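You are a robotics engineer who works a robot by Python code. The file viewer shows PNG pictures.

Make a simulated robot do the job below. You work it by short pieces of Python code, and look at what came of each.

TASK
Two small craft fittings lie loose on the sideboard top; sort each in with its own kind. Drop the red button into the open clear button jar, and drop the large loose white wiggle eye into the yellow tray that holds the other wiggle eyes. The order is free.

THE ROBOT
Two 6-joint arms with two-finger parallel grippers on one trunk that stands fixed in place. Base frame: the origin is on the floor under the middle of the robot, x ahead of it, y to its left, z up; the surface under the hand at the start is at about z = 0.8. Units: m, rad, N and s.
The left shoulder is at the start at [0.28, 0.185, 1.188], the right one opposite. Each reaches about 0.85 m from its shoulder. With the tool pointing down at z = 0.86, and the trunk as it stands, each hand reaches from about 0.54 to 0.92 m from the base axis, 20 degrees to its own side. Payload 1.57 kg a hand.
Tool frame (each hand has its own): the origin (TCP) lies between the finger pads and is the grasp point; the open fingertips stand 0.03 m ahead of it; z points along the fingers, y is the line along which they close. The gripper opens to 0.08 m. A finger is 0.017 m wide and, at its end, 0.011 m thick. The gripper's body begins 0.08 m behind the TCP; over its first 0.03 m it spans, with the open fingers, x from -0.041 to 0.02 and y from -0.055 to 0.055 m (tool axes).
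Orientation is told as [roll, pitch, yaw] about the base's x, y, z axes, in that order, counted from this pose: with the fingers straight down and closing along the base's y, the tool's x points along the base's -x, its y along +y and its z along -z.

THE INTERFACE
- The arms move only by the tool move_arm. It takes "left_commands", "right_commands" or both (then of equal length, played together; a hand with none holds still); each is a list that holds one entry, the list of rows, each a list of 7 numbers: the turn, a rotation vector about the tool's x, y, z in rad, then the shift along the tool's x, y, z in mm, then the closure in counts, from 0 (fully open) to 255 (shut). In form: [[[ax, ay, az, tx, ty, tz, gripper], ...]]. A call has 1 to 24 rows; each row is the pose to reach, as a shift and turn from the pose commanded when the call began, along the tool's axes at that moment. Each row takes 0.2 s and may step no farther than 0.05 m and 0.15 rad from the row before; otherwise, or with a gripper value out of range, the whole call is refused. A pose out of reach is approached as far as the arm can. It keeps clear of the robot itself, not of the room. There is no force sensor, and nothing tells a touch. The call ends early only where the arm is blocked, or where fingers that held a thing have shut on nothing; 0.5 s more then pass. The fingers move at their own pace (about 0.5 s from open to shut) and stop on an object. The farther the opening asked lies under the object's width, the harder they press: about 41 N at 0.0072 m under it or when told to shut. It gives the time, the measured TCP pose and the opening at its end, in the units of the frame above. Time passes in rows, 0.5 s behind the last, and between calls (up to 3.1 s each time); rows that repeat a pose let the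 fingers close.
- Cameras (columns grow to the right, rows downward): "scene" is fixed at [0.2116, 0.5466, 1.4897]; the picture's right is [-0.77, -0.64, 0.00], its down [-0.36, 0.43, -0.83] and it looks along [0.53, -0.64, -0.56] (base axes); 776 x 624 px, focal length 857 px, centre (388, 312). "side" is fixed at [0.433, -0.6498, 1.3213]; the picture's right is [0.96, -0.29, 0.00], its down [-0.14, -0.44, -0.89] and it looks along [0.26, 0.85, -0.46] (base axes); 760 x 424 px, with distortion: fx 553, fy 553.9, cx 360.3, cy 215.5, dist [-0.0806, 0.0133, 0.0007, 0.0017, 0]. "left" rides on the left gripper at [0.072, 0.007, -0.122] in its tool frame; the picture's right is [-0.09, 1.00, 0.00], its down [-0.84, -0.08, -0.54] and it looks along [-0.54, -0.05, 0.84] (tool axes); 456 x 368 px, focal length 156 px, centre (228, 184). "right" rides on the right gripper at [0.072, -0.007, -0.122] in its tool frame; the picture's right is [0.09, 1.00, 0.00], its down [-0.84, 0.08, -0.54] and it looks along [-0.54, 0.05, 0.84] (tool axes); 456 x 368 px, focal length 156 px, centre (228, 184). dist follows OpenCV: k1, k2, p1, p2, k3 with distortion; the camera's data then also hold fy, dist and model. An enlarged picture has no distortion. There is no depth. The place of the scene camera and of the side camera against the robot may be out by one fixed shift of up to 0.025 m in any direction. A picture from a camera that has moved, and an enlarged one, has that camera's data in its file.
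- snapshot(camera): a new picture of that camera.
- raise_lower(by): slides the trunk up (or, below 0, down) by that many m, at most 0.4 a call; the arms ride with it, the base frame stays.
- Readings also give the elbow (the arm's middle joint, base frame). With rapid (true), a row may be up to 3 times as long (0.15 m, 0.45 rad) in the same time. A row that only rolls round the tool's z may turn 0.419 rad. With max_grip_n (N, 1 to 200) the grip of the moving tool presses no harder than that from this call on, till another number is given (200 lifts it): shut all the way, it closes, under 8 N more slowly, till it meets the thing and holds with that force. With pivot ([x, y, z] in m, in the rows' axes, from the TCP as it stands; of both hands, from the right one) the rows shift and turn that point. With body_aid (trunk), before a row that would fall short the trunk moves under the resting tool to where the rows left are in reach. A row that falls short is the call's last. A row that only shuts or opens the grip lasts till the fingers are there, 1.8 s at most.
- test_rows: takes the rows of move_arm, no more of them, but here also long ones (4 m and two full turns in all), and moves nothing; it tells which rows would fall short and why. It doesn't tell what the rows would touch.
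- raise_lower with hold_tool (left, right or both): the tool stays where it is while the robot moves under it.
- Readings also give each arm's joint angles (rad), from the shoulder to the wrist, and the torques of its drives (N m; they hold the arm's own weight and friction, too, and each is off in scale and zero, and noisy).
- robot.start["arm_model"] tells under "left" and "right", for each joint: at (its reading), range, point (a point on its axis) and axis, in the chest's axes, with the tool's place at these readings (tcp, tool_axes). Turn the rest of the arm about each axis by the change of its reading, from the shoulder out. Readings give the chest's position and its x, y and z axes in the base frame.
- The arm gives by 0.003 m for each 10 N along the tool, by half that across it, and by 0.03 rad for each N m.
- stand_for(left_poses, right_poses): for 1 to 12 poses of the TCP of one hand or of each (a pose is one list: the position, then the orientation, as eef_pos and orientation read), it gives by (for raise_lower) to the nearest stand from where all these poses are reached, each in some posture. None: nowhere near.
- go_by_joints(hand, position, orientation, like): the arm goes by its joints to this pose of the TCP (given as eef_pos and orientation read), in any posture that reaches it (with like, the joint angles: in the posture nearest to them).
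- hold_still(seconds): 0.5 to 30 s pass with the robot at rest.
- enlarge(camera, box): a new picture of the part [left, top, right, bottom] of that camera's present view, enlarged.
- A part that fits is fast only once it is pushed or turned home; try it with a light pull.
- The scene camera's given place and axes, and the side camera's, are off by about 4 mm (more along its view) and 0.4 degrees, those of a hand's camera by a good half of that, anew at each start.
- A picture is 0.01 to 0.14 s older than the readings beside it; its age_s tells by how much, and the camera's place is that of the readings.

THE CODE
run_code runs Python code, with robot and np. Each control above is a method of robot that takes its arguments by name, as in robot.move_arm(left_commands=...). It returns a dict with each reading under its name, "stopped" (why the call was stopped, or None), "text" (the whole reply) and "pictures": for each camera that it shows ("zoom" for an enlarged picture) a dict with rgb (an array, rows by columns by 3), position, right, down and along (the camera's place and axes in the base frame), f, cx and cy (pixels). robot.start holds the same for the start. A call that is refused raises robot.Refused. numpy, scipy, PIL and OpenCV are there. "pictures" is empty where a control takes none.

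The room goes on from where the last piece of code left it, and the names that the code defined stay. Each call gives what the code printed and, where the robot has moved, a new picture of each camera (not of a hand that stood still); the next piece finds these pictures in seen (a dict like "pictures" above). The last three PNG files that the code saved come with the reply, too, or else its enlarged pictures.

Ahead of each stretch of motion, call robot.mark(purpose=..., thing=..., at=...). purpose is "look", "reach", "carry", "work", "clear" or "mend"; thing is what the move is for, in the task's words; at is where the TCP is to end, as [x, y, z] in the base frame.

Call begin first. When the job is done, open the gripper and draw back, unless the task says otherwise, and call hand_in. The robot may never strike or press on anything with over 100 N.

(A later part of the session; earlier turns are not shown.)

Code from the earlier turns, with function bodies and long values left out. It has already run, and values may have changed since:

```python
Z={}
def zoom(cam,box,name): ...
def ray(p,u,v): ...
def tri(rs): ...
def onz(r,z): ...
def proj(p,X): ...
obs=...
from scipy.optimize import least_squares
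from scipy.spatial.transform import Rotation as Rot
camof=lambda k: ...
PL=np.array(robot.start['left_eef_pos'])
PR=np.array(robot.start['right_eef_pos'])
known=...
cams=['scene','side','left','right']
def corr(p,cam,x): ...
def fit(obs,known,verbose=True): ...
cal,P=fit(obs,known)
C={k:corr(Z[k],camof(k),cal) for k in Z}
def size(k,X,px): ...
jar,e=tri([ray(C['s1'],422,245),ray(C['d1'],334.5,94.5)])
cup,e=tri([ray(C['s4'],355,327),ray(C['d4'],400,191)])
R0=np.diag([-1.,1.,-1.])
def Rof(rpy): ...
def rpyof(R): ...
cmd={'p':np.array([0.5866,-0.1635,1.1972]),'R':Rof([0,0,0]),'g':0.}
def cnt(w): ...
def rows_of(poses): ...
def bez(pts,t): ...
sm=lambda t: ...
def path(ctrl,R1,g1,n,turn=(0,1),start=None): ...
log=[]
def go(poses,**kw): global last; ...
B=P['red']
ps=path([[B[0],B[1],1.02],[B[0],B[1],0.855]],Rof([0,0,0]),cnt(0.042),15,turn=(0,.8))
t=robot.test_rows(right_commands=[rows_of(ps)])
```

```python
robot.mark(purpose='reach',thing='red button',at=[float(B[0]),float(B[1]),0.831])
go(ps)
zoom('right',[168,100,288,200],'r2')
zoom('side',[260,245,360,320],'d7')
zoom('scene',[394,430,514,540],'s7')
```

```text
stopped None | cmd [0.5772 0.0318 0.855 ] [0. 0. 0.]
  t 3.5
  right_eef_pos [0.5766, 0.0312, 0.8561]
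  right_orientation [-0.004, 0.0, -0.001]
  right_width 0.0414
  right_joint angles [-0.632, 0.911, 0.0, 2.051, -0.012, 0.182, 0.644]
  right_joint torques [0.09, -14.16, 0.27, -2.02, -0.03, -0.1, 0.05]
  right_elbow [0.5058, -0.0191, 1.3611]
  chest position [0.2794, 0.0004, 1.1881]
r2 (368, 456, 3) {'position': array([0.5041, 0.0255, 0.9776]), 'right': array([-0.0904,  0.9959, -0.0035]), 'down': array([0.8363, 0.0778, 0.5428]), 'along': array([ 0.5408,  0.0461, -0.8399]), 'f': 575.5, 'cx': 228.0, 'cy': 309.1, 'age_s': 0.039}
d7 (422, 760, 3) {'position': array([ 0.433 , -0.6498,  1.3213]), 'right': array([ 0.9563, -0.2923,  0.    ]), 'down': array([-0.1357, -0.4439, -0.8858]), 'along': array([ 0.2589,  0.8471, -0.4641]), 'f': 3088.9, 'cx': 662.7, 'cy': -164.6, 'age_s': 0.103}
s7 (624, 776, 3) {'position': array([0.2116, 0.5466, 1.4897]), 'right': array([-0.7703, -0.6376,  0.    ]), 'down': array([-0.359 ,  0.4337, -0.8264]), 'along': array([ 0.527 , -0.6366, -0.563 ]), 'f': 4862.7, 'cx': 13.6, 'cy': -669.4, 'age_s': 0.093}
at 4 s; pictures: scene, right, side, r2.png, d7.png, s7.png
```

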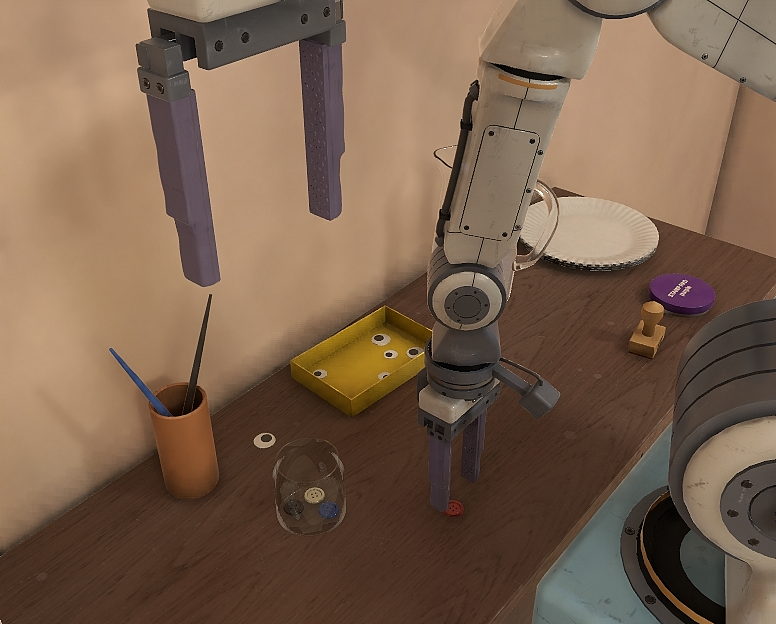

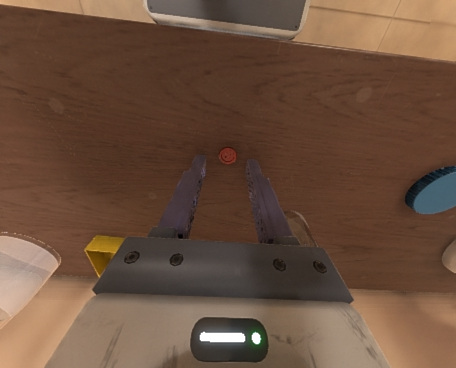

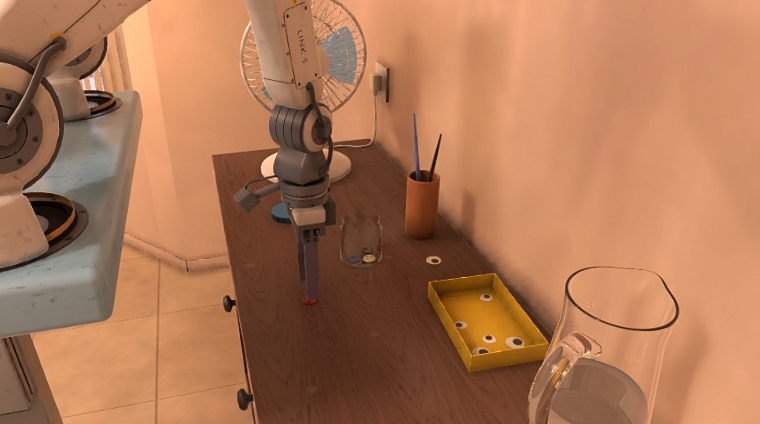

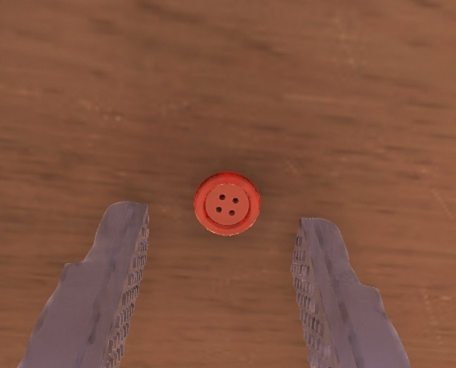

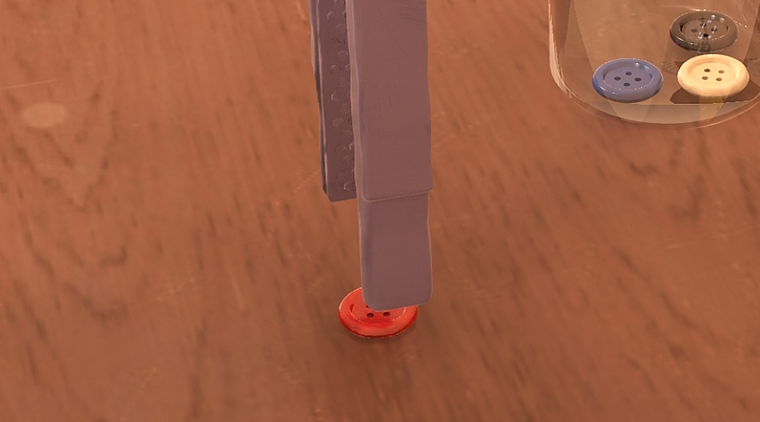

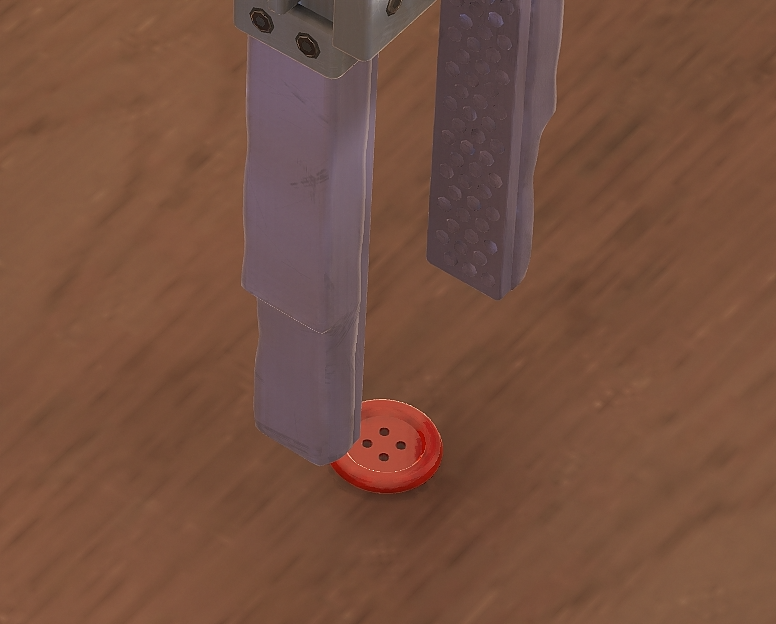

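```python
def tip(r,xb,s,z=0.03):  # xb: along the tool's -x
    return np.array(r['right_eef_pos'])+Rof(r['right_orientation'])@np.array([-xb,s*r['right_width']/2,z])
hov1=last
known+=[('s7',tip(last,.0083,-1),(427,262)),('s7',tip(last,-.0083,-1),(500,301)),('d7',tip(last,-.0083,1),(329,201)),
('r2',tip(last,-.0083,-1),(148,204)),('r2',tip(last,-.0083,1),(302,218))]
obs['red'].update({'r2':(227,205),'s2':(389.7,314),'d5':(372.5,215.5),'s7':(384,444.5)})
cal,P=fit(obs,known)
zoom('side',[215,90,395,310],'d8')
zoom('scene',[390,250,590,520],'s8')
```

```text
blue l1 [-0.5902 -1.061 ]
black l1 [-0.9479  0.3592]
sfL [-0.4305 -0.2251]
sfL [0.0195 0.3655]
sfL [ 0.9702 -0.3774]
sfR [-0.5202 -0.5129]
sfR [-0.3776  0.0384]
sfR [ 0.5472 -0.3744]
dfR [-0.2609 -0.0227]
dfR [ 0.2002 -0.2734]
lf1 [ 0.5168 -0.5096]
lf2 [-0.7042 -0.2372]
lf2 [-0.6786  0.5266]
lf1 [0.6153 0.0805]
s7 [-0.3924  0.0284]
s7 [-0.2944  0.5725]
d7 [-0.312  -0.0284]
r2 [ 0.8611 -0.0326]
r2 [-1.0134 -0.4946]
cost 24.509732271504305 shift [ 0.0173  0.0064 -0.0099]
[[-0.0007  0.0009  0.0006 -0.0039 -0.0042 -0.    ]
 [ 0.0005 -0.0003 -0.0013 -0.0064  0.001  -0.0009]
 [-0.0009  0.0002  0.0008 -0.0002  0.0003  0.    ]
 [ 0.     -0.0006  0.0013 -0.001   0.006   0.0023]]
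red [0.577  0.0323 0.8014] [0.0004 0.0004 0.0007]
cream [0.6994 0.1138 0.8048] [0.0006 0.0005 0.0008]
blue [0.6736 0.1193 0.8052] [0.0006 0.0005 0.0008]
black [0.7044 0.1395 0.8046] [0.0006 0.0005 0.0008]
eye [0.8064 0.0855 0.7989] [0.0008 0.0006 0.0009]
trayNL [ 0.7549 -0.0086  0.8267] [0.0006 0.0006 0.0007]
trayFL [ 0.8644 -0.016   0.8258] [0.0009 0.0007 0.0009]
trayFR [ 0.8514 -0.185   0.8261] [0.0009 0.0007 0.0009]
trayNR [ 0.7425 -0.177   0.8261] [0.0007 0.0006 0.0008]
e1 [ 0.7962 -0.1299  0.8022] [0.0008 0.0006 0.0008]
e2 [ 0.8271 -0.1468  0.8021] [0.0008 0.0007 0.0009]
e3 [ 0.8391 -0.0416  0.802 ] [0.0008 0.0007 0.0009]
brushK [0.82   0.1212 1.0123] [0.0007 0.0006 0.0006]
brushB [0.8212 0.2377 1.012 ] [0.0008 0.0006 0.0007]
trayNRb [ 0.7427 -0.177   0.7989] [0.0007 0.0006 0.0008]
d8 (422, 760, 3) {'position': array([ 0.433 , -0.6498,  1.3213]), 'right': array([ 0.9563, -0.2923,  0.    ]), 'down': array([-0.1357, -0.4439, -0.8858]), 'along': array([ 0.2589,  0.8471, -0.4641]), 'f': 1050.7, 'cx': 486.5, 'cy': 240.8, 'age_s': 0.103}
s8 (624, 776, 3) {'position': array([0.2116, 0.5466, 1.4897]), 'right': array([-0.7703, -0.6376,  0.    ]), 'down': array([-0.359 ,  0.4337, -0.8264]), 'along': array([ 0.527 , -0.6366, -0.563 ]), 'f': 1981.1, 'cx': 152.3, 'cy': 143.3, 'age_s': 0.093}
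at 4 s; pictures: d8.png, s8.png
```

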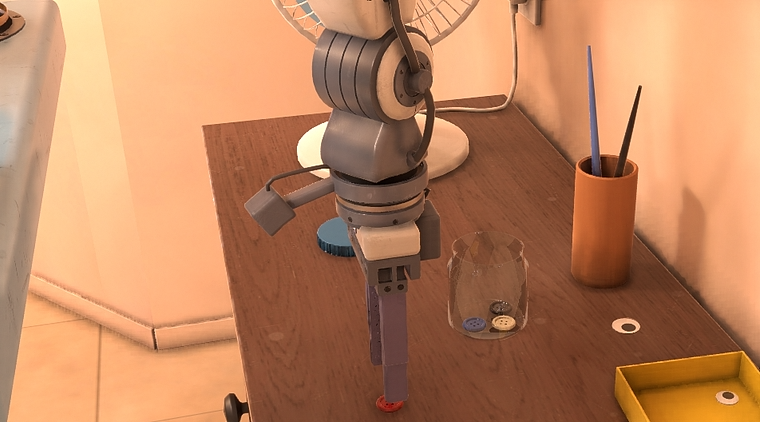

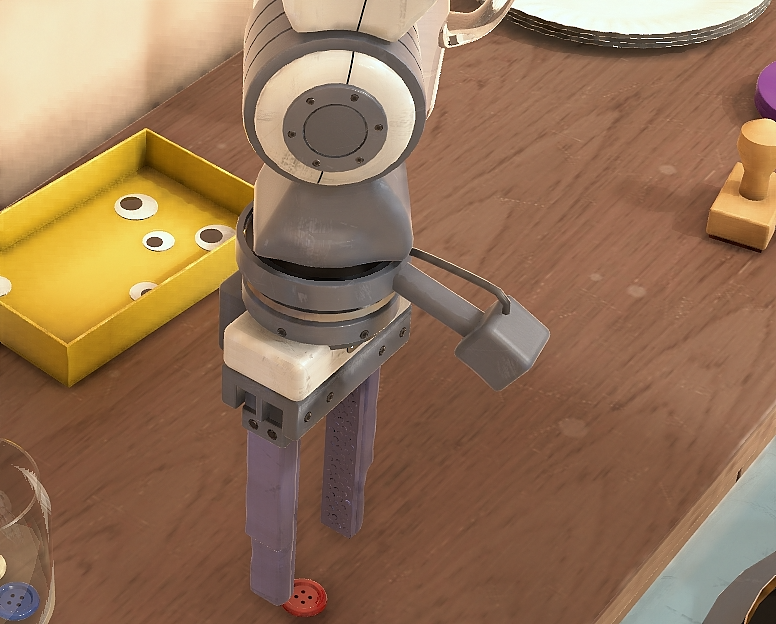

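```python
B=P['red']
ps=path([[B[0]+.0003,B[1]+.0003,0.8290]],Rof([0,0,0]),cnt(0.034),4)
ps.append((ps[-1][0],ps[-1][1],255))
go(ps,max_grip_n=12)
zoom('right',[188,125,268,190],'r3')
zoom('side',[275,270,345,320],'d9')
zoom('scene',[404,460,504,550],'s9')
```

```text
stopped None | cmd [0.5773 0.0326 0.829 ] [0. 0. 0.]
  t 6.0
  right_eef_pos [0.5766, 0.0324, 0.8297]
  right_orientation [0.0, 0.001, -0.001]
  right_width 0.0209
  right_joint angles [-0.632, 0.988, 0.0, 2.021, 0.0, 0.133, 0.632]
  right_joint torques [0.2, -12.07, 0.25, -2.06, 0.01, -0.2, 0.05]
  right_elbow [0.5187, -0.015, 1.3379]
  chest position [0.2792, 0.0003, 1.1881]
r3 (368, 456, 3) {'position': array([0.5047, 0.025 , 0.9522]), 'right': array([-0.0922,  0.9957,  0.001 ]), 'down': array([0.8364, 0.0769, 0.5427]), 'along': array([ 0.5402,  0.0509, -0.8399]), 'f': 885.4, 'cx': 228.0, 'cy': 334.0, 'age_s': 0.05}
d9 (422, 760, 3) {'position': array([ 0.433 , -0.6498,  1.3213]), 'right': array([ 0.9563, -0.2923,  0.    ]), 'down': array([-0.1357, -0.4439, -0.8858]), 'along': array([ 0.2589,  0.8471, -0.4641]), 'f': 4625.1, 'cx': 802.9, 'cy': -455.2, 'age_s': 0.081}
s9 (624, 776, 3) {'position': array([0.2116, 0.5466, 1.4897]), 'right': array([-0.7703, -0.6376,  0.    ]), 'down': array([-0.359 ,  0.4337, -0.8264]), 'along': array([ 0.527 , -0.6366, -0.563 ]), 'f': 5943.3, 'cx': -69.6, 'cy': -1026.1, 'age_s': 0.072}
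at 6 s; pictures: scene, right, side, r3.png, d9.png, s9.png
```

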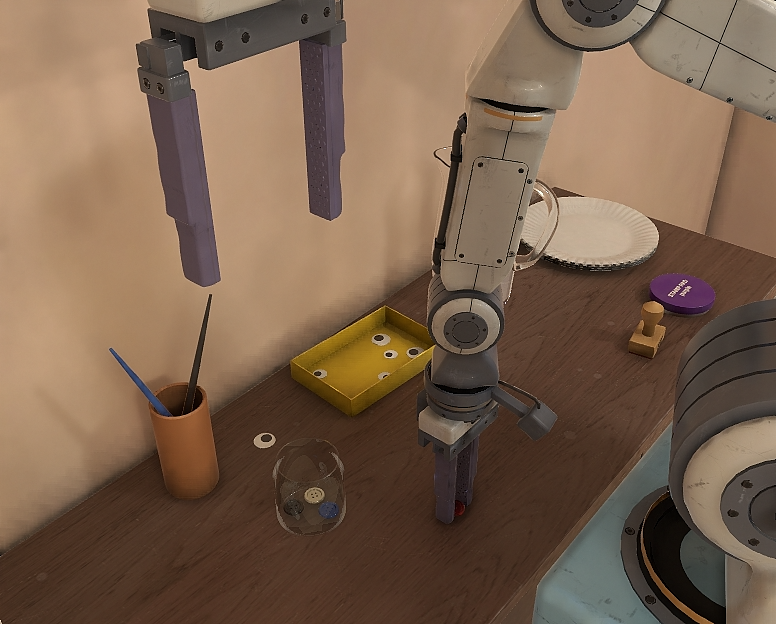

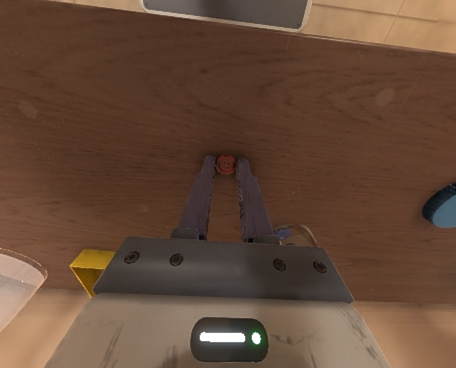

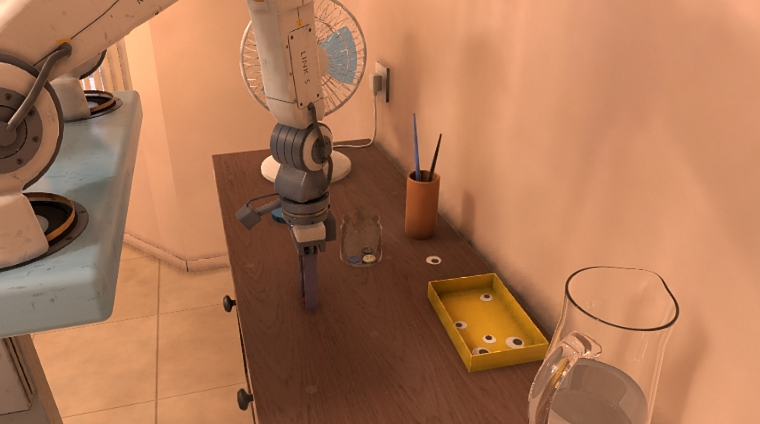

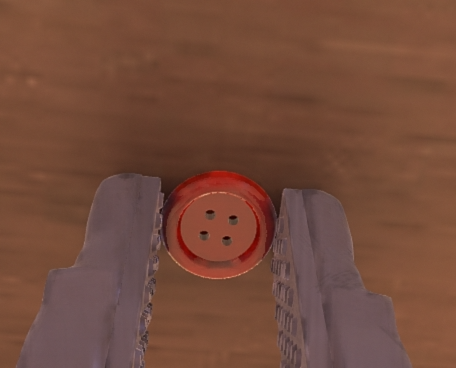

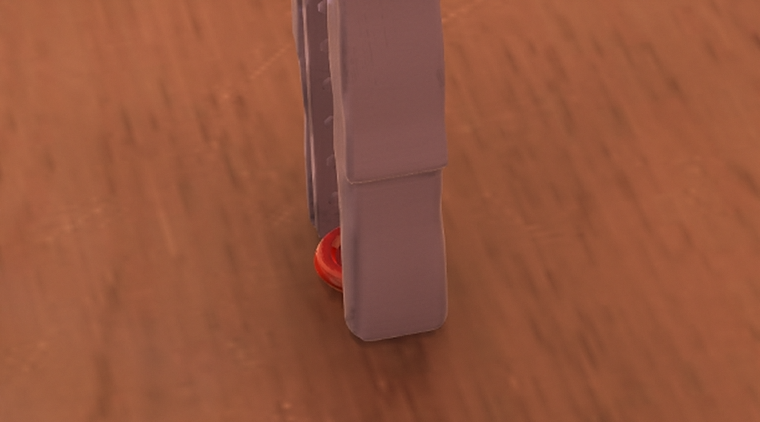

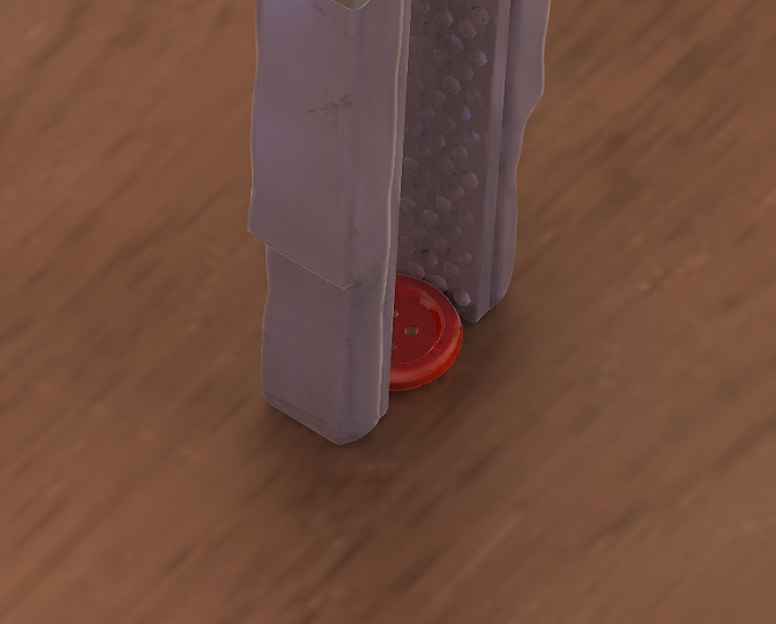

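```python
C={k:corr(Z[k],camof(k),cal) for k in Z}
jar,e=tri([ray(C['s1'],422,245),ray(C['d1'],334.5,94.5)])
cup,e=tri([ray(C['s4'],355,327),ray(C['d4'],400,191)])
print(jar,cup)
J=np.array([jar[0]+.0005,jar[1]+.0002,jar[2]+0.03-0.008])
p0=cmd['p']
ps=path([[p0[0],p0[1],0.93],[p0[0]+.01,p0[1]+.01,0.97],[J[0],J[1],0.97],[J[0],J[1],0.95],J],Rof([0,0,np.radians(35)]),255,13,turn=(.15,.85))
ok=True
for p,R,g in ps:
    d=np.hypot(*(p[:2]-jar[:2]));h=p[2]-.03-jar[2];print(p,round(d,4),round(h,4))
    if 0.003<d<0.07 and h<0.012: ok=False
if ok:
    robot.mark(purpose='carry',thing='red button',at=[float(v) for v in J])
    go(ps)
    zoom('right',[168,115,288,215],'r4')
    zoom('side',[315,180,405,275],'d10')
    zoom('scene',[245,410,375,545],'s10')
```

```text
[0.6891 0.1293 0.8743] [0.8203 0.1796 0.9132]
[0.5773 0.0326 0.8336] 0.1478 -0.0706
[0.5775 0.0328 0.8465] 0.1476 -0.0578
[0.5783 0.0336 0.8661] 0.1464 -0.0382
[0.5814 0.0364 0.8906] 0.1422 -0.0137
[0.5898 0.0437 0.9169] 0.1311 0.0126
[0.6059 0.0578 0.9388] 0.1097 0.0345
[0.6277 0.0766 0.9515] 0.0809 0.0473
[0.6509 0.0965 0.955 ] 0.0503 0.0508
[0.6721 0.1146 0.9492] 0.0225 0.045
[0.6857 0.1263 0.9327] 0.0046 0.0284
[0.6892 0.1293 0.9138] 0.0002 0.0095
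[0.6896 0.1295 0.9009] 0.0005 -0.0034
[0.6896 0.1295 0.8963] 0.0005 -0.008
stopped None | cmd [0.6896 0.1295 0.8963] [0.     0.     0.6109]
  t 9.2
  right_eef_pos [0.6884, 0.1297, 0.8949]
  right_orientation [0.001, -0.002, 0.606]
  right_width 0.0208
  right_joint angles [-0.656, 1.047, 0.0, 1.398, 0.002, 0.695, 0.049]
  right_joint torques [-0.27, -17.5, 0.31, -4.23, -0.09, -0.09, 0.12]
  right_elbow [0.522, 0.0003, 1.3187]
  chest position [0.2794, 0.0004, 1.1881]
r4 (368, 456, 3) {'position': array([0.6348, 0.0833, 1.0167]), 'right': array([-0.6421,  0.7665,  0.0008]), 'down': array([0.6439, 0.5388, 0.5432]), 'along': array([ 0.4159,  0.3494, -0.8396]), 'f': 575.5, 'cx': 228.0, 'cy': 253.9, 'age_s': 0.036}
d10 (422, 760, 3) {'position': array([ 0.433 , -0.6498,  1.3213]), 'right': array([ 0.9563, -0.2923,  0.    ]), 'down': array([-0.1357, -0.4439, -0.8858]), 'along': array([ 0.2589,  0.8471, -0.4641]), 'f': 2453.6, 'cx': 381.5, 'cy': 157.4, 'age_s': 0.1}
s10 (624, 776, 3) {'position': array([0.2116, 0.5466, 1.4897]), 'right': array([-0.7703, -0.6376,  0.    ]), 'down': array([-0.359 ,  0.4337, -0.8264]), 'along': array([ 0.527 , -0.6366, -0.563 ]), 'f': 3962.2, 'cx': 748.5, 'cy': -453.0, 'age_s': 0.09}
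at 9 s; pictures: scene, right, side, r4.png, d10.png, s10.png
```

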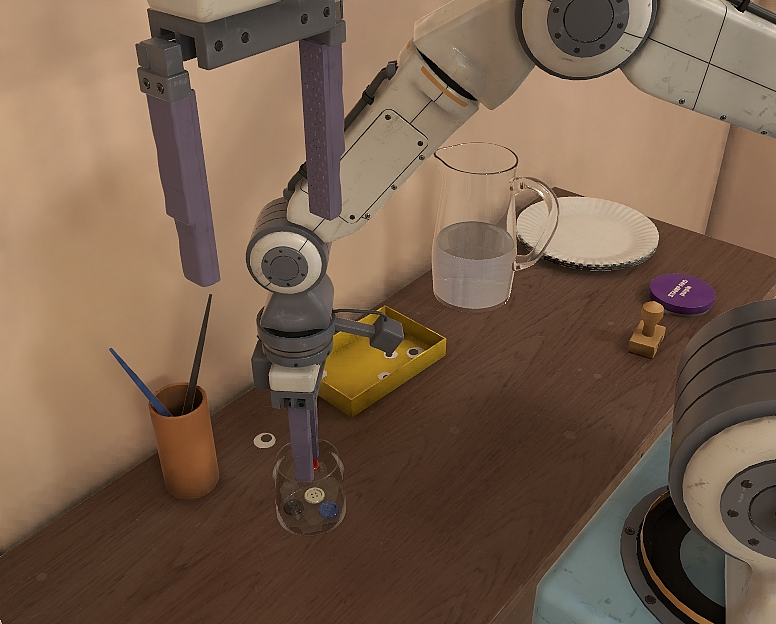

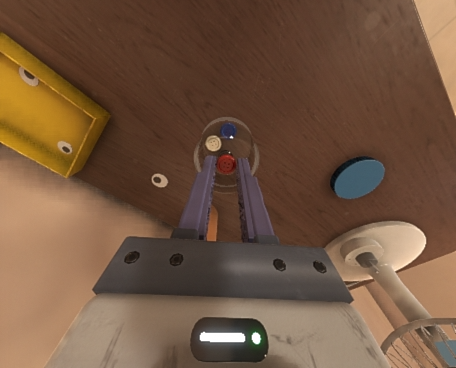

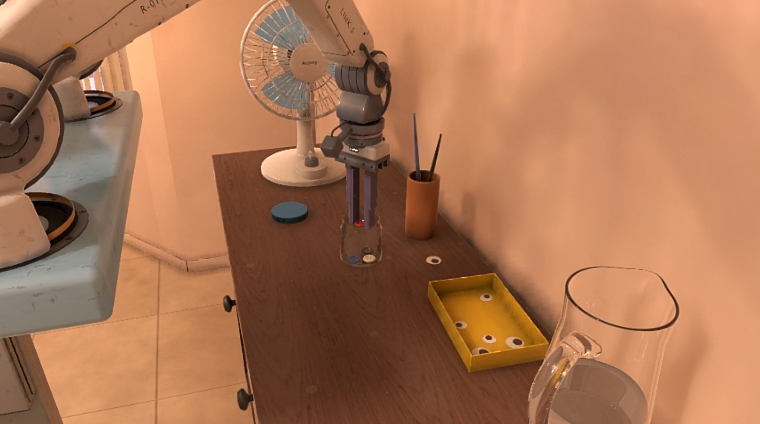

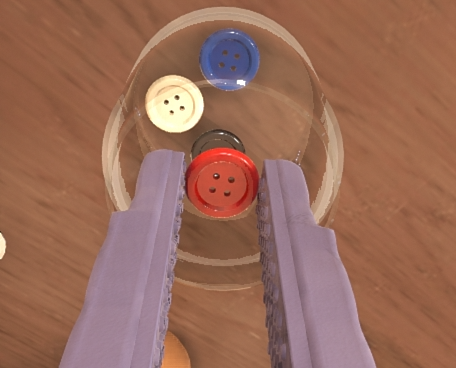

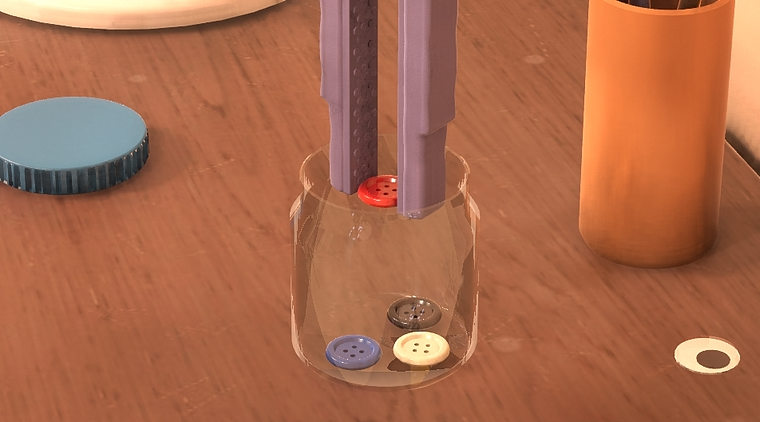

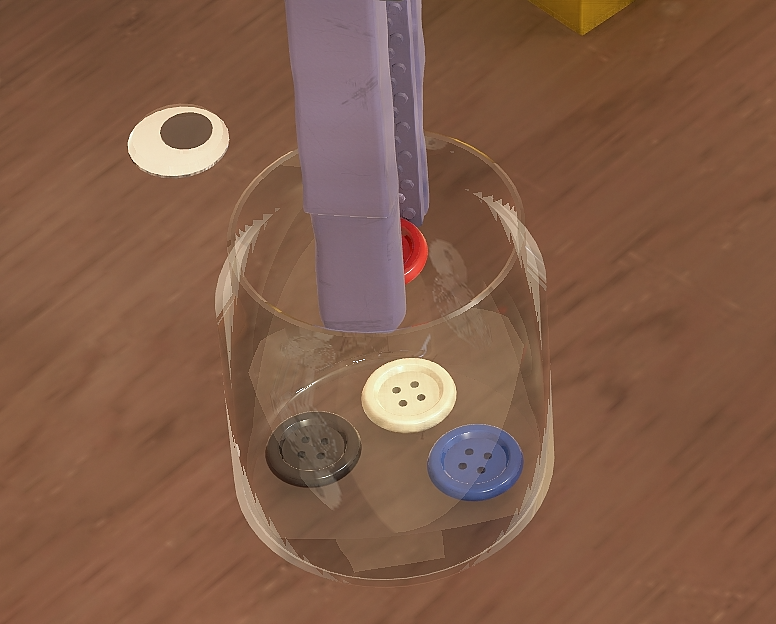

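```python
atjar=last
p=zoom('right',[125,152,195,208],'r5')
import cv2
def white_ellipse(p,th=170):
    im=p['rgb'].astype(int); m=((im[...,1]>th)&(im[...,2]>th-30)).astype(np.uint8)
    cs,_=cv2.findContours(m,cv2.RETR_EXTERNAL,cv2.CHAIN_APPROX_NONE); c=max(cs,key=cv2.contourArea)
    return cv2.fitEllipse(c)
for k in ('r5','s5','d6'):
    e=white_ellipse(Z[k]);print(k,e);obs['eye'][k]=(e[0][0]+.5,e[0][1]+.5)
obs['cream']['r4']=(174.5,104);obs['blue']['r4']=(230,61)
cal,P=fit(obs,known,False)
# hand model in tool frame: boxes and cylinders -> distance to sample points of the obstacles
def sd_box(q,lo,hi):
    d=np.maximum(np.array(lo)-q,q-np.array(hi)); return np.linalg.norm(np.maximum(d,0),axis=1)+np.minimum(d.max(1),0)
def sd_cyl(q,r,z0,z1):
    d=np.c_[np.hypot(q[:,0],q[:,1])-r,np.maximum(z0-q[:,2],q[:,2]-z1)]; return np.linalg.norm(np.maximum(d,0),axis=1)+np.minimum(d.max(1),0)
def clear(p,R,w,pts):
    q=(pts-p)@R
    return min(sd_box(q,[-.0085,-w/2-.011,0],[.0085,w/2+.011,.03]).min(),sd_box(q,[-.009,-w/2-.016,-.08],[.009,w/2+.016,0]).min(),
      sd_box(q,[-.02,-.056,-.125],[.02,.056,-.075]).min(),sd_box(q,[-.043,-.03,-.125],[0,.03,-.075]).min(),
      sd_cyl(q,.038,-.19,-.11).min(),sd_cyl(q,.05,-.265,-.19).min(),sd_box(q,[.03,-.025,-.16],[.10,.015,-.105]).min())
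def cylpts(c,r,z0,z1): return np.array([[c[0]+r*np.cos(a),c[1]+r*np.sin(a),z] for a in np.linspace(0,6.283,60) for z in np.linspace(z0,z1,15)])
bk=P['brushK'];bb=np.array([cup[0],cup[1]-.022,cup[2]])
T=[P[k] for k in('trayNL','trayFL','trayFR','trayNR')]
OB={'brush':np.linspace(bb,bk,30),'cup':cylpts(cup,.03,.8,cup[2]),'jar':np.r_[cylpts(jar,.036,.8,.862),cylpts(jar,.031,.862,jar[2])],
'wall':np.array([[.886,y,z] for y in np.linspace(-.25,.25,80) for z in np.linspace(.8,1.3,80)]),
'tray':np.concatenate([np.linspace(a,b,50) for a,b in zip(T,T[1:]+T[:1])])}
def report(ps,w=None):
    for p,R,g in ps: print(p,{k:round(float(clear(p,R,w or .08*(1-g/255),v)),3) for k,v in OB.items()})
E=P['eye']
def eyepose(yaw,tilt,off=0.003,ztab=.7992):
    R=Rof([0,-np.radians(tilt),np.radians(yaw)])
    # the point of the tips' edge 'off' toward the low corner lies over the eye's centre; the low corner is at the table
    p=np.array([E[0],E[1],0])-R@np.array([off,0,.03]); p[2]=ztab-(R@np.array([.008,0,.03]))[2]
    return p,R
for yaw in(50,65,80):
  for tilt in(4,6,8):
    p,R=eyepose(yaw,tilt);print(yaw,tilt,R[:,2],end=' ');report([(p,R,cnt(.04))])
```

```text
r5 (368, 456, 3) {'position': array([0.6348, 0.0833, 1.0167]), 'right': array([-0.6421,  0.7665,  0.0008]), 'down': array([0.6439, 0.5388, 0.5432]), 'along': array([ 0.4159,  0.3494, -0.8396]), 'f': 1018.7, 'cx': 671.0, 'cy': 210.1, 'age_s': 0.036}
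r5 ((225.0713348388672, 187.4182891845703), (79.63998413085938, 107.00790405273438), 114.76983642578125)
s5 ((399.040771484375, 321.7480163574219), (238.38311767578125, 351.7318115234375), 82.6888656616211)
d6 ((387.7655334472656, 204.1699981689453), (111.16741943359375, 211.29629516601562), 94.26933288574219)
cost 29.548536224920714 shift [ 0.0168  0.0062 -0.0099]
[[-0.0008  0.0008 -0.0001 -0.004  -0.0049  0.0012]
 [ 0.0005  0.     -0.0016 -0.0056  0.0017 -0.0011]
 [-0.001   0.0001  0.0004 -0.0012  0.0014  0.0009]
 [ 0.0005 -0.0009  0.001  -0.002   0.0056  0.0029]]
red [0.5772 0.0328 0.8011] [0.0004 0.0004 0.0006]
cream [0.6999 0.1144 0.8048] [0.0005 0.0004 0.0008]
blue [0.6743 0.12   0.8051] [0.0004 0.0003 0.0008]
black [0.7049 0.14   0.8045] [0.0005 0.0004 0.0008]
eye [0.807  0.0857 0.7988] [0.0007 0.0004 0.0008]
trayNL [ 0.7554 -0.0083  0.8265] [0.0006 0.0005 0.0007]
trayFL [ 0.8651 -0.0157  0.8257] [0.0008 0.0006 0.0008]
trayFR [ 0.852  -0.1848  0.8259] [0.0008 0.0006 0.0008]
trayNR [ 0.7429 -0.1768  0.8258] [0.0006 0.0006 0.0007]
e1 [ 0.7967 -0.1297  0.8019] [0.0007 0.0006 0.0008]
e2 [ 0.8276 -0.1466  0.8018] [0.0008 0.0006 0.0008]
e3 [ 0.8397 -0.0413  0.8019] [0.0008 0.0006 0.0009]
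brushK [0.8204 0.1215 1.0126] [0.0007 0.0005 0.0006]
brushB [0.8217 0.2381 1.0123] [0.0007 0.0005 0.0007]
trayNRb [ 0.7431 -0.1767  0.7985] [0.0007 0.0006 0.0008]
50 4 [ 0.0448  0.0534 -0.9976] [0.8075 0.0864 0.8297] {'brush': 0.01, 'cup': 0.017, 'jar': 0.045, 'wall': 0.026, 'tray': 0.07}
50 6 [ 0.0672  0.0801 -0.9945] [0.8069 0.0856 0.8299] {'brush': 0.014, 'cup': 0.02, 'jar': 0.043, 'wall': 0.029, 'tray': 0.069}
50 8 [ 0.0895  0.1066 -0.9903] [0.8062 0.0848 0.83  ] {'brush': 0.02, 'cup': 0.024, 'jar': 0.042, 'wall': 0.031, 'tray': 0.068}
65 4 [ 0.0295  0.0632 -0.9976] [0.8073 0.0865 0.8297] {'brush': 0.01, 'cup': 0.022, 'jar': 0.048, 'wall': 0.022, 'tray': 0.077}
65 6 [ 0.0442  0.0947 -0.9945] [0.8069 0.0856 0.8299] {'brush': 0.014, 'cup': 0.026, 'jar': 0.048, 'wall': 0.023, 'tray': 0.076}
65 8 [ 0.0588  0.1261 -0.9903] [0.8065 0.0846 0.83  ] {'brush': 0.021, 'cup': 0.03, 'jar': 0.048, 'wall': 0.025, 'tray': 0.075}
80 4 [ 0.0121  0.0687 -0.9976] [0.8071 0.0866 0.8297] {'brush': 0.01, 'cup': 0.026, 'jar': 0.049, 'wall': 0.021, 'tray': 0.085}
80 6 [ 0.0182  0.1029 -0.9945] [0.8069 0.0855 0.8299] {'brush': 0.014, 'cup': 0.03, 'jar': 0.05, 'wall': 0.022, 'tray': 0.084}
80 8 [ 0.0242  0.1371 -0.9903] [0.8068 0.0845 0.83  ] {'brush': 0.02, 'cup': 0.034, 'jar': 0.05, 'wall': 0.023, 'tray': 0.083}
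at 9 s; pictures: r5.png
```

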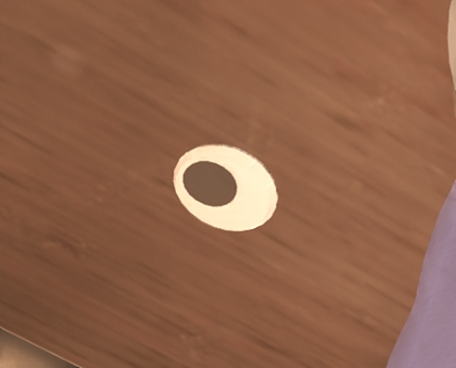

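```python
pE,RE=eyepose(60,6)
back=-np.array([np.cos(np.radians(60)),np.sin(np.radians(60)),0])
H=pE+back*0.008+[0,0,0.016]
g_rel=cnt(0.028)
st=(cmd['p'],cmd['R'],g_rel)
psA=[st]
up=cmd['p']
psB=path([up+[0,0,.06],up+[0,0,.075],[.775,.055,.96],H+back*.02+[0,0,.05],H],RE,cnt(.042),13,turn=(.3,.8),start=st)
report(psA+psB)
print(robot.test_rows(right_commands=[rows_of(psA+psB+[(pE,RE,128)])])['text'])
```

```text
[0.6896 0.1295 0.8963] {'brush': 0.078, 'cup': 0.086, 'jar': 0.004, 'wall': 0.144, 'tray': 0.133}
[0.6896 0.1295 0.9002] {'brush': 0.078, 'cup': 0.088, 'jar': 0.004, 'wall': 0.144, 'tray': 0.134}
[0.6897 0.1294 0.9111] {'brush': 0.078, 'cup': 0.096, 'jar': 0.008, 'wall': 0.144, 'tray': 0.138}
[0.6911 0.1283 0.9277] {'brush': 0.077, 'cup': 0.097, 'jar': 0.024, 'wall': 0.143, 'tray': 0.144}
[0.699  0.1217 0.9456] {'brush': 0.069, 'cup': 0.094, 'jar': 0.041, 'wall': 0.135, 'tray': 0.146}
[0.7171 0.1075 0.9519] {'brush': 0.055, 'cup': 0.088, 'jar': 0.048, 'wall': 0.117, 'tray': 0.135}
[0.7379 0.0927 0.9465] {'brush': 0.041, 'cup': 0.08, 'jar': 0.042, 'wall': 0.097, 'tray': 0.118}
[0.7578 0.0804 0.9336] {'brush': 0.034, 'cup': 0.075, 'jar': 0.038, 'wall': 0.076, 'tray': 0.101}
[0.7749 0.0724 0.9155] {'brush': 0.031, 'cup': 0.072, 'jar': 0.043, 'wall': 0.058, 'tray': 0.084}
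[0.7875 0.0696 0.895 ] {'brush': 0.029, 'cup': 0.069, 'jar': 0.048, 'wall': 0.044, 'tray': 0.071}
[0.7954 0.071  0.8755] {'brush': 0.028, 'cup': 0.058, 'jar': 0.05, 'wall': 0.036, 'tray': 0.066}
[0.7999 0.0743 0.8598] {'brush': 0.028, 'cup': 0.045, 'jar': 0.05, 'wall': 0.032, 'tray': 0.067}
[0.8021 0.0774 0.8495] {'brush': 0.026, 'cup': 0.036, 'jar': 0.051, 'wall': 0.029, 'tray': 0.068}
[0.8029 0.0786 0.8459] {'brush': 0.025, 'cup': 0.034, 'jar': 0.051, 'wall': 0.029, 'tray': 0.068}
every row is in reach
at 9 s; pictures: scene, side
```

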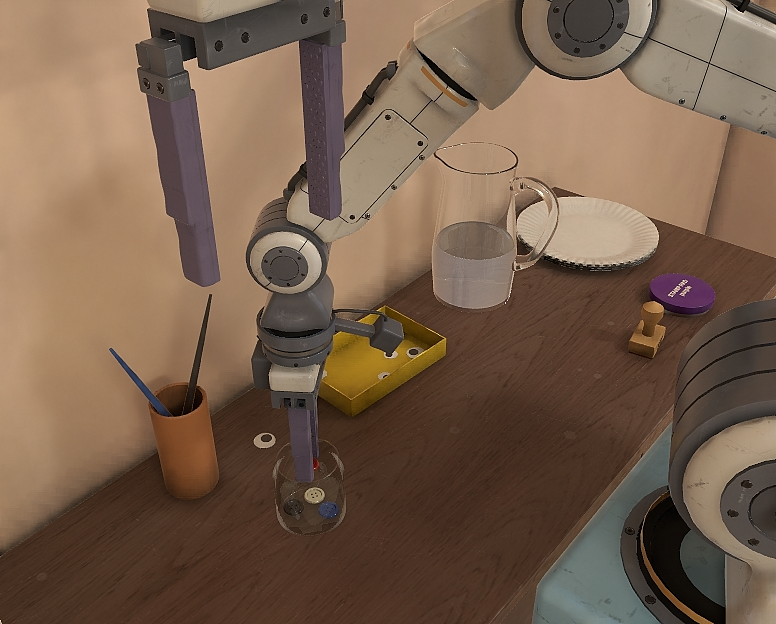

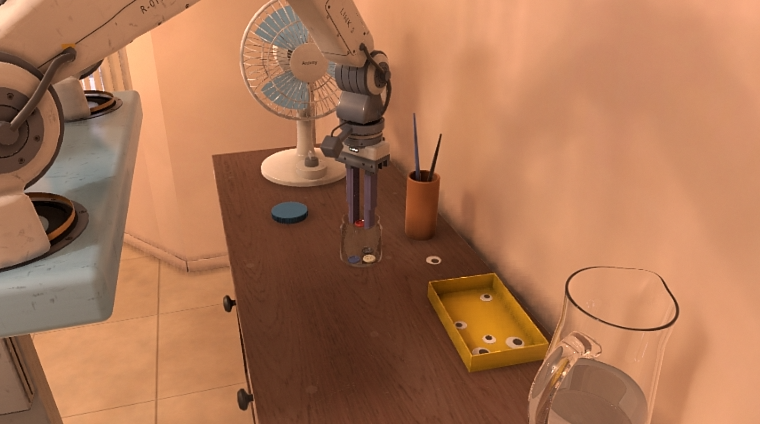

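```python
robot.mark(purpose='clear',thing='red button',at=[float(v) for v in cmd['p']])
go(psA)
zoom('scene',[245,410,375,545],'s11')
```

```text
stopped None | cmd [0.6896 0.1295 0.8963] [0.     0.     0.6109]
  t 9.9
  right_eef_pos [0.6883, 0.1298, 0.8945]
  right_orientation [0.0, -0.002, 0.613]
  right_width 0.028
  right_joint angles [-0.656, 1.049, 0.0, 1.398, 0.0, 0.693, 0.042]
  right_joint torques [0.05, -17.55, 0.2, -4.4, -0.07, -0.08, 0.13]
  right_elbow [0.5212, -0.0011, 1.3213]
  chest position [0.2794, 0.0004, 1.1881]
s11 (624, 776, 3) {'position': array([0.2116, 0.5466, 1.4897]), 'right': array([-0.7703, -0.6376,  0.    ]), 'down': array([-0.359 ,  0.4337, -0.8264]), 'along': array([ 0.527 , -0.6366, -0.563 ]), 'f': 3962.2, 'cx': 748.5, 'cy': -453.0, 'age_s': 0.108}
at 10 s; pictures: scene, right, side, s11.png
```

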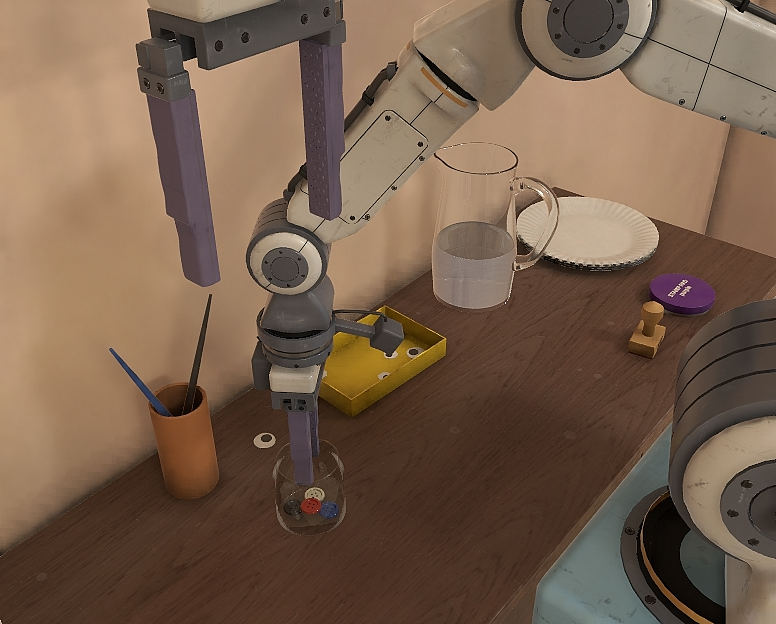

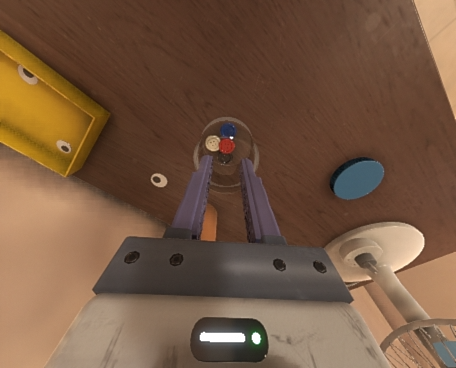

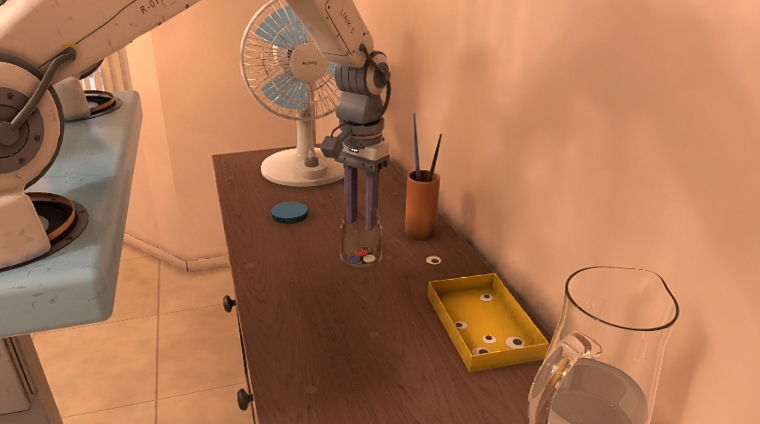

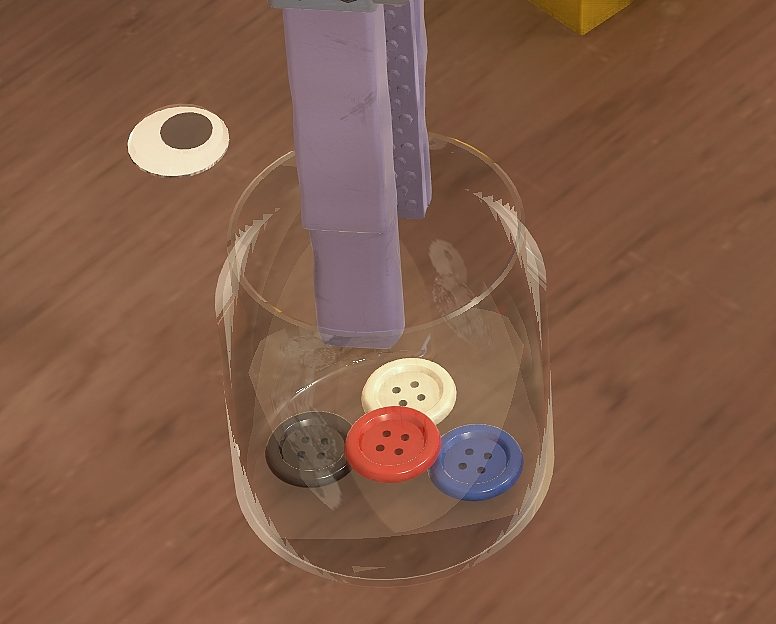

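```python
robot.mark(purpose='reach',thing='large loose white wiggle eye',at=[float(v) for v in pE])
go(psB)
hov2=last
zoom('right',[178,120,278,200],'r6')
zoom('side',[393,215,473,275],'d12')
zoom('scene',[215,375,315,465],'s12')
```

```text
stopped None | cmd [0.8029 0.0786 0.8459] [ 0.     -0.1047  1.0472]
  t 13.0
  right_eef_pos [0.8022, 0.0782, 0.8443]
  right_orientation [-0.001, -0.103, 1.047]
  right_width 0.0405
  right_joint angles [-0.445, 1.307, 0.0, 1.004, 0.087, 0.747, -0.663]
  right_joint torques [-0.27, -19.11, 0.2, -5.21, -0.04, -0.04, 0.12]
  right_elbow [0.5772, -0.0429, 1.239]
  chest position [0.2794, 0.0003, 1.1881]
r6 (368, 456, 3) {'position': array([0.7667, 0.0019, 0.96  ]), 'right': array([-0.9085,  0.4179, -0.0098]), 'down': array([0.3204, 0.711 , 0.6259]), 'along': array([ 0.2686,  0.5655, -0.7798]), 'f': 713.1, 'cx': 228.0, 'cy': 293.4, 'age_s': 0.022}
d12 (422, 760, 3) {'position': array([ 0.433 , -0.6498,  1.3213]), 'right': array([ 0.9563, -0.2923,  0.    ]), 'down': array([-0.1357, -0.4439, -0.8858]), 'along': array([ 0.2589,  0.8471, -0.4641]), 'f': 3877.0, 'cx': -131.0, 'cy': 3.7, 'age_s': 0.086}
s12 (624, 776, 3) {'position': array([0.2116, 0.5466, 1.4897]), 'right': array([-0.7703, -0.6376,  0.    ]), 'down': array([-0.359 ,  0.4337, -0.8264]), 'along': array([ 0.527 , -0.6366, -0.563 ]), 'f': 5943.3, 'cx': 1240.8, 'cy': -436.8, 'age_s': 0.077}
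at 13 s; pictures: scene, right, side, r6.png, d12.png, s12.png
```

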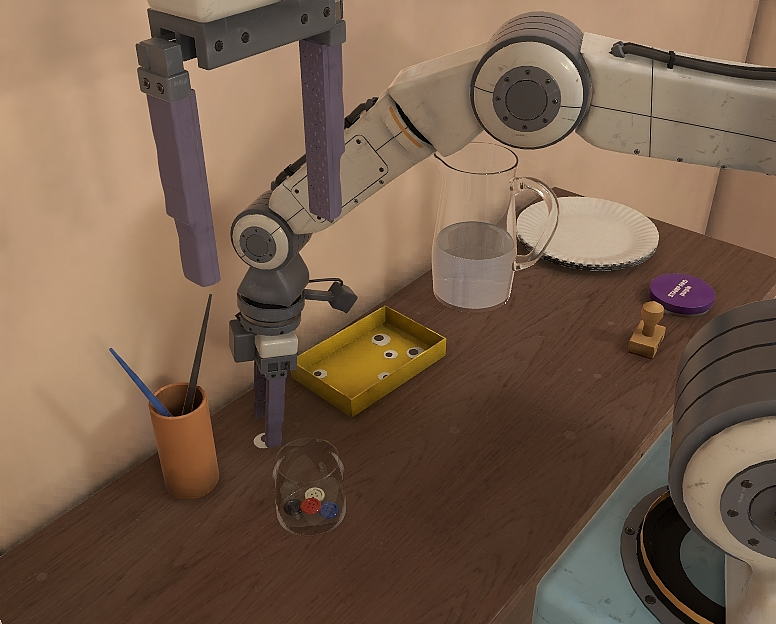

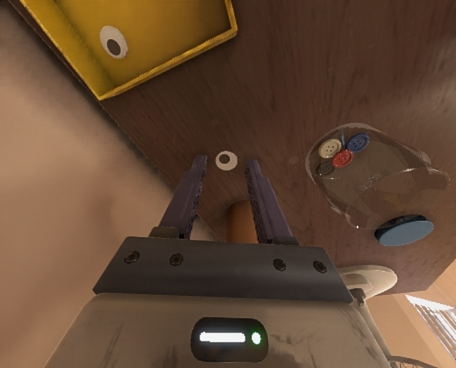

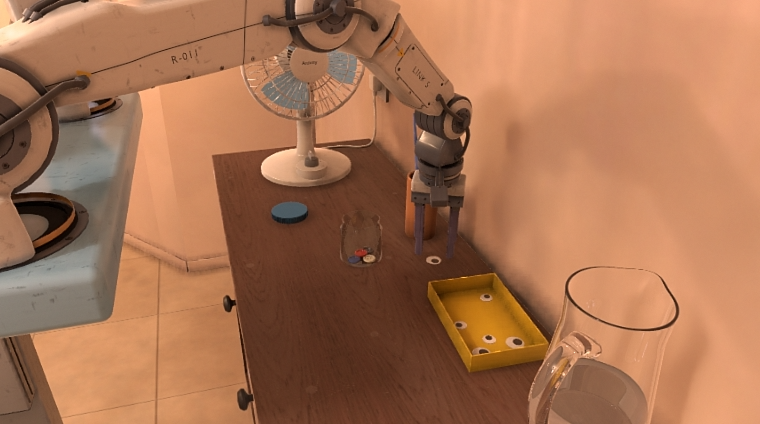

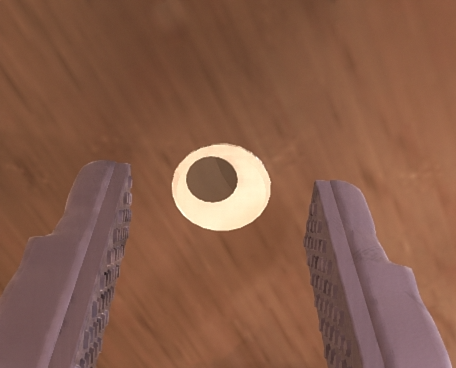

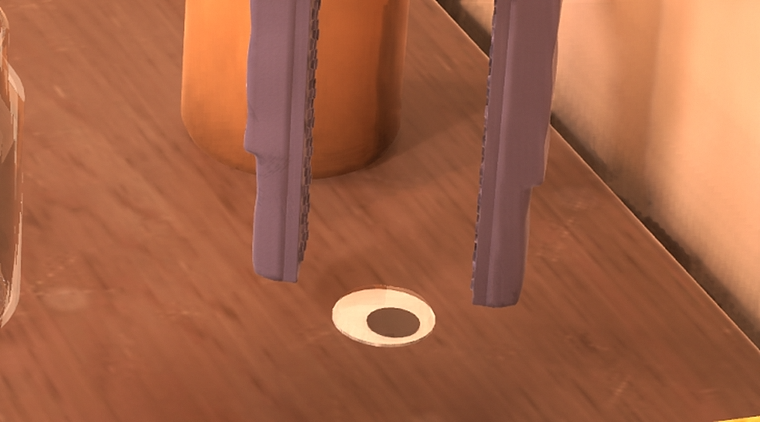

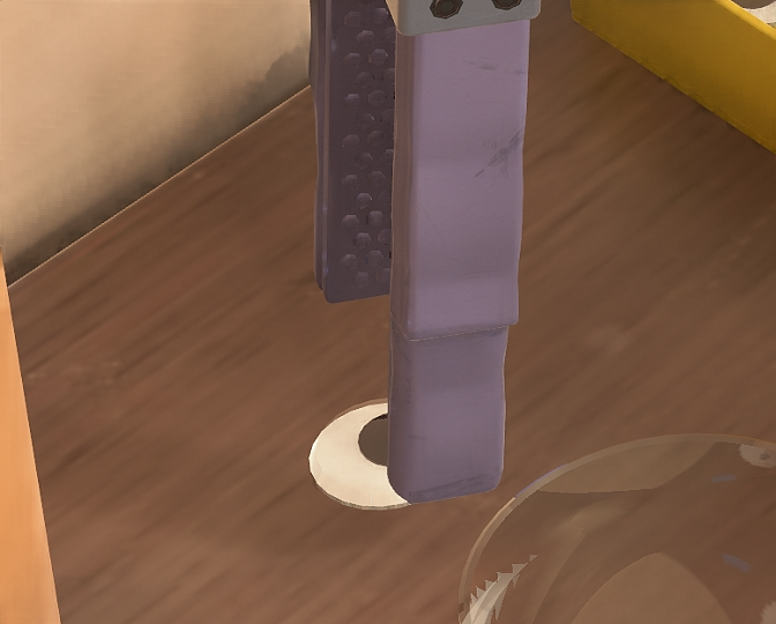

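```python
e=white_ellipse(Z['r6']);print(e);obs['eye']['r6']=(e[0][0]+.5,e[0][1]+.5)
def tip2(r,xb,s): return np.array(r['right_eef_pos'])+Rof(r['right_orientation'])@np.array([-xb,s*(r['right_width']/2+.0009),.03])
known2=known+[('s12',tip2(hov2,.0083,-1),(326,304)),('d12',tip2(hov2,-.0083,1),(297,283)),('d12',tip2(hov2,-.0083,-1),(473,305)),
('r6',tip2(hov2,-.0083,-1),(130,163)),('r6',tip2(hov2,-.0083,1),(316,180))]
cal,P=fit(obs,known2,True)
C={k:corr(Z[k],camof(k),cal) for k in Z}
Rm=Rof(hov2['right_orientation']);print('eye in tool',Rm.T@(P['eye']-hov2['right_eef_pos']))
for c,m in log: print(c,m-c)
```

```text
((220.91075134277344, 187.0317840576172), (85.63098907470703, 97.89955139160156), 90.43836975097656)
blue l1 [-0.4739 -0.9823]
black l1 [-0.9519  0.3229]
sfL [-0.4211 -0.1373]
sfL [0.0037 0.4412]
sfL [ 1.0779 -0.308 ]
sfR [-0.6618 -0.7097]
sfR [-0.5341 -0.1658]
sfR [ 0.4105 -0.5274]
dfR [-0.0666  0.156 ]
dfR [ 0.3882 -0.0989]
lf1 [ 0.487  -0.4608]
lf2 [-0.9524 -0.2025]
lf2 [-0.9239  0.517 ]
lf1 [0.5752 0.0955]
s7 [-0.1873 -0.4926]
s7 [-0.1054  0.0399]
d7 [0.0469 0.2754]
r2 [-0.1247  0.6517]
r2 [-2.0822  0.2056]
s12 [ 1.128 -0.441]
d12 [-0.501   0.3874]
d12 [-0.4265  0.1896]
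r6 [ 0.5941 -1.0829]
r6 [ 0.2862 -1.3372]
cost 38.229311683620004 shift [ 0.017   0.0063 -0.0097]
[[-0.0006  0.0008 -0.0001 -0.0045 -0.0047  0.0006]
 [ 0.0007 -0.0001 -0.0012 -0.0058  0.0007 -0.0005]
 [-0.001   0.0002  0.0004 -0.0001  0.0015  0.0006]
 [ 0.0011 -0.0015  0.0009 -0.0025  0.0054  0.0015]]
red [0.5766 0.0331 0.8013] [0.0003 0.0003 0.0004]
cream [0.6992 0.1145 0.8049] [0.0003 0.0003 0.0006]
blue [0.6736 0.1201 0.8052] [0.0003 0.0003 0.0005]
black [0.7042 0.1402 0.8046] [0.0004 0.0004 0.0006]
eye [0.8065 0.086  0.7988] [0.0003 0.0003 0.0005]
trayNL [ 0.7548 -0.008   0.8266] [0.0004 0.0005 0.0005]
trayFL [ 0.8644 -0.0153  0.8256] [0.0005 0.0005 0.0006]
trayFR [ 0.8515 -0.1844  0.8259] [0.0006 0.0005 0.0006]
trayNR [ 0.7424 -0.1764  0.8258] [0.0005 0.0005 0.0006]
e1 [ 0.7962 -0.1293  0.802 ] [0.0005 0.0005 0.0006]
e2 [ 0.8271 -0.1462  0.8019] [0.0005 0.0005 0.0006]
e3 [ 0.8391 -0.041   0.8019] [0.0005 0.0005 0.0006]
brushK [0.8199 0.1217 1.0125] [0.0005 0.0004 0.0005]
brushB [0.8211 0.2382 1.0122] [0.0005 0.0005 0.0005]
trayNRb [ 0.7426 -0.1764  0.7986] [0.0005 0.0005 0.0006]
eye in tool [-0.0042  0.0003  0.0461]
[0.5772 0.0318 0.855 ] [-0.0006 -0.0006  0.0011]
[0.5773 0.0326 0.829 ] [-0.0007 -0.0002  0.0007]
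[0.6896 0.1295 0.8963] [-0.0012  0.0002 -0.0014]
[0.6896 0.1295 0.8963] [-0.0013  0.0003 -0.0018]
[0.8029 0.0786 0.8459] [-0.0007 -0.0004 -0.0016]
at 13 s; pictures: none, as the robot has not moved
```

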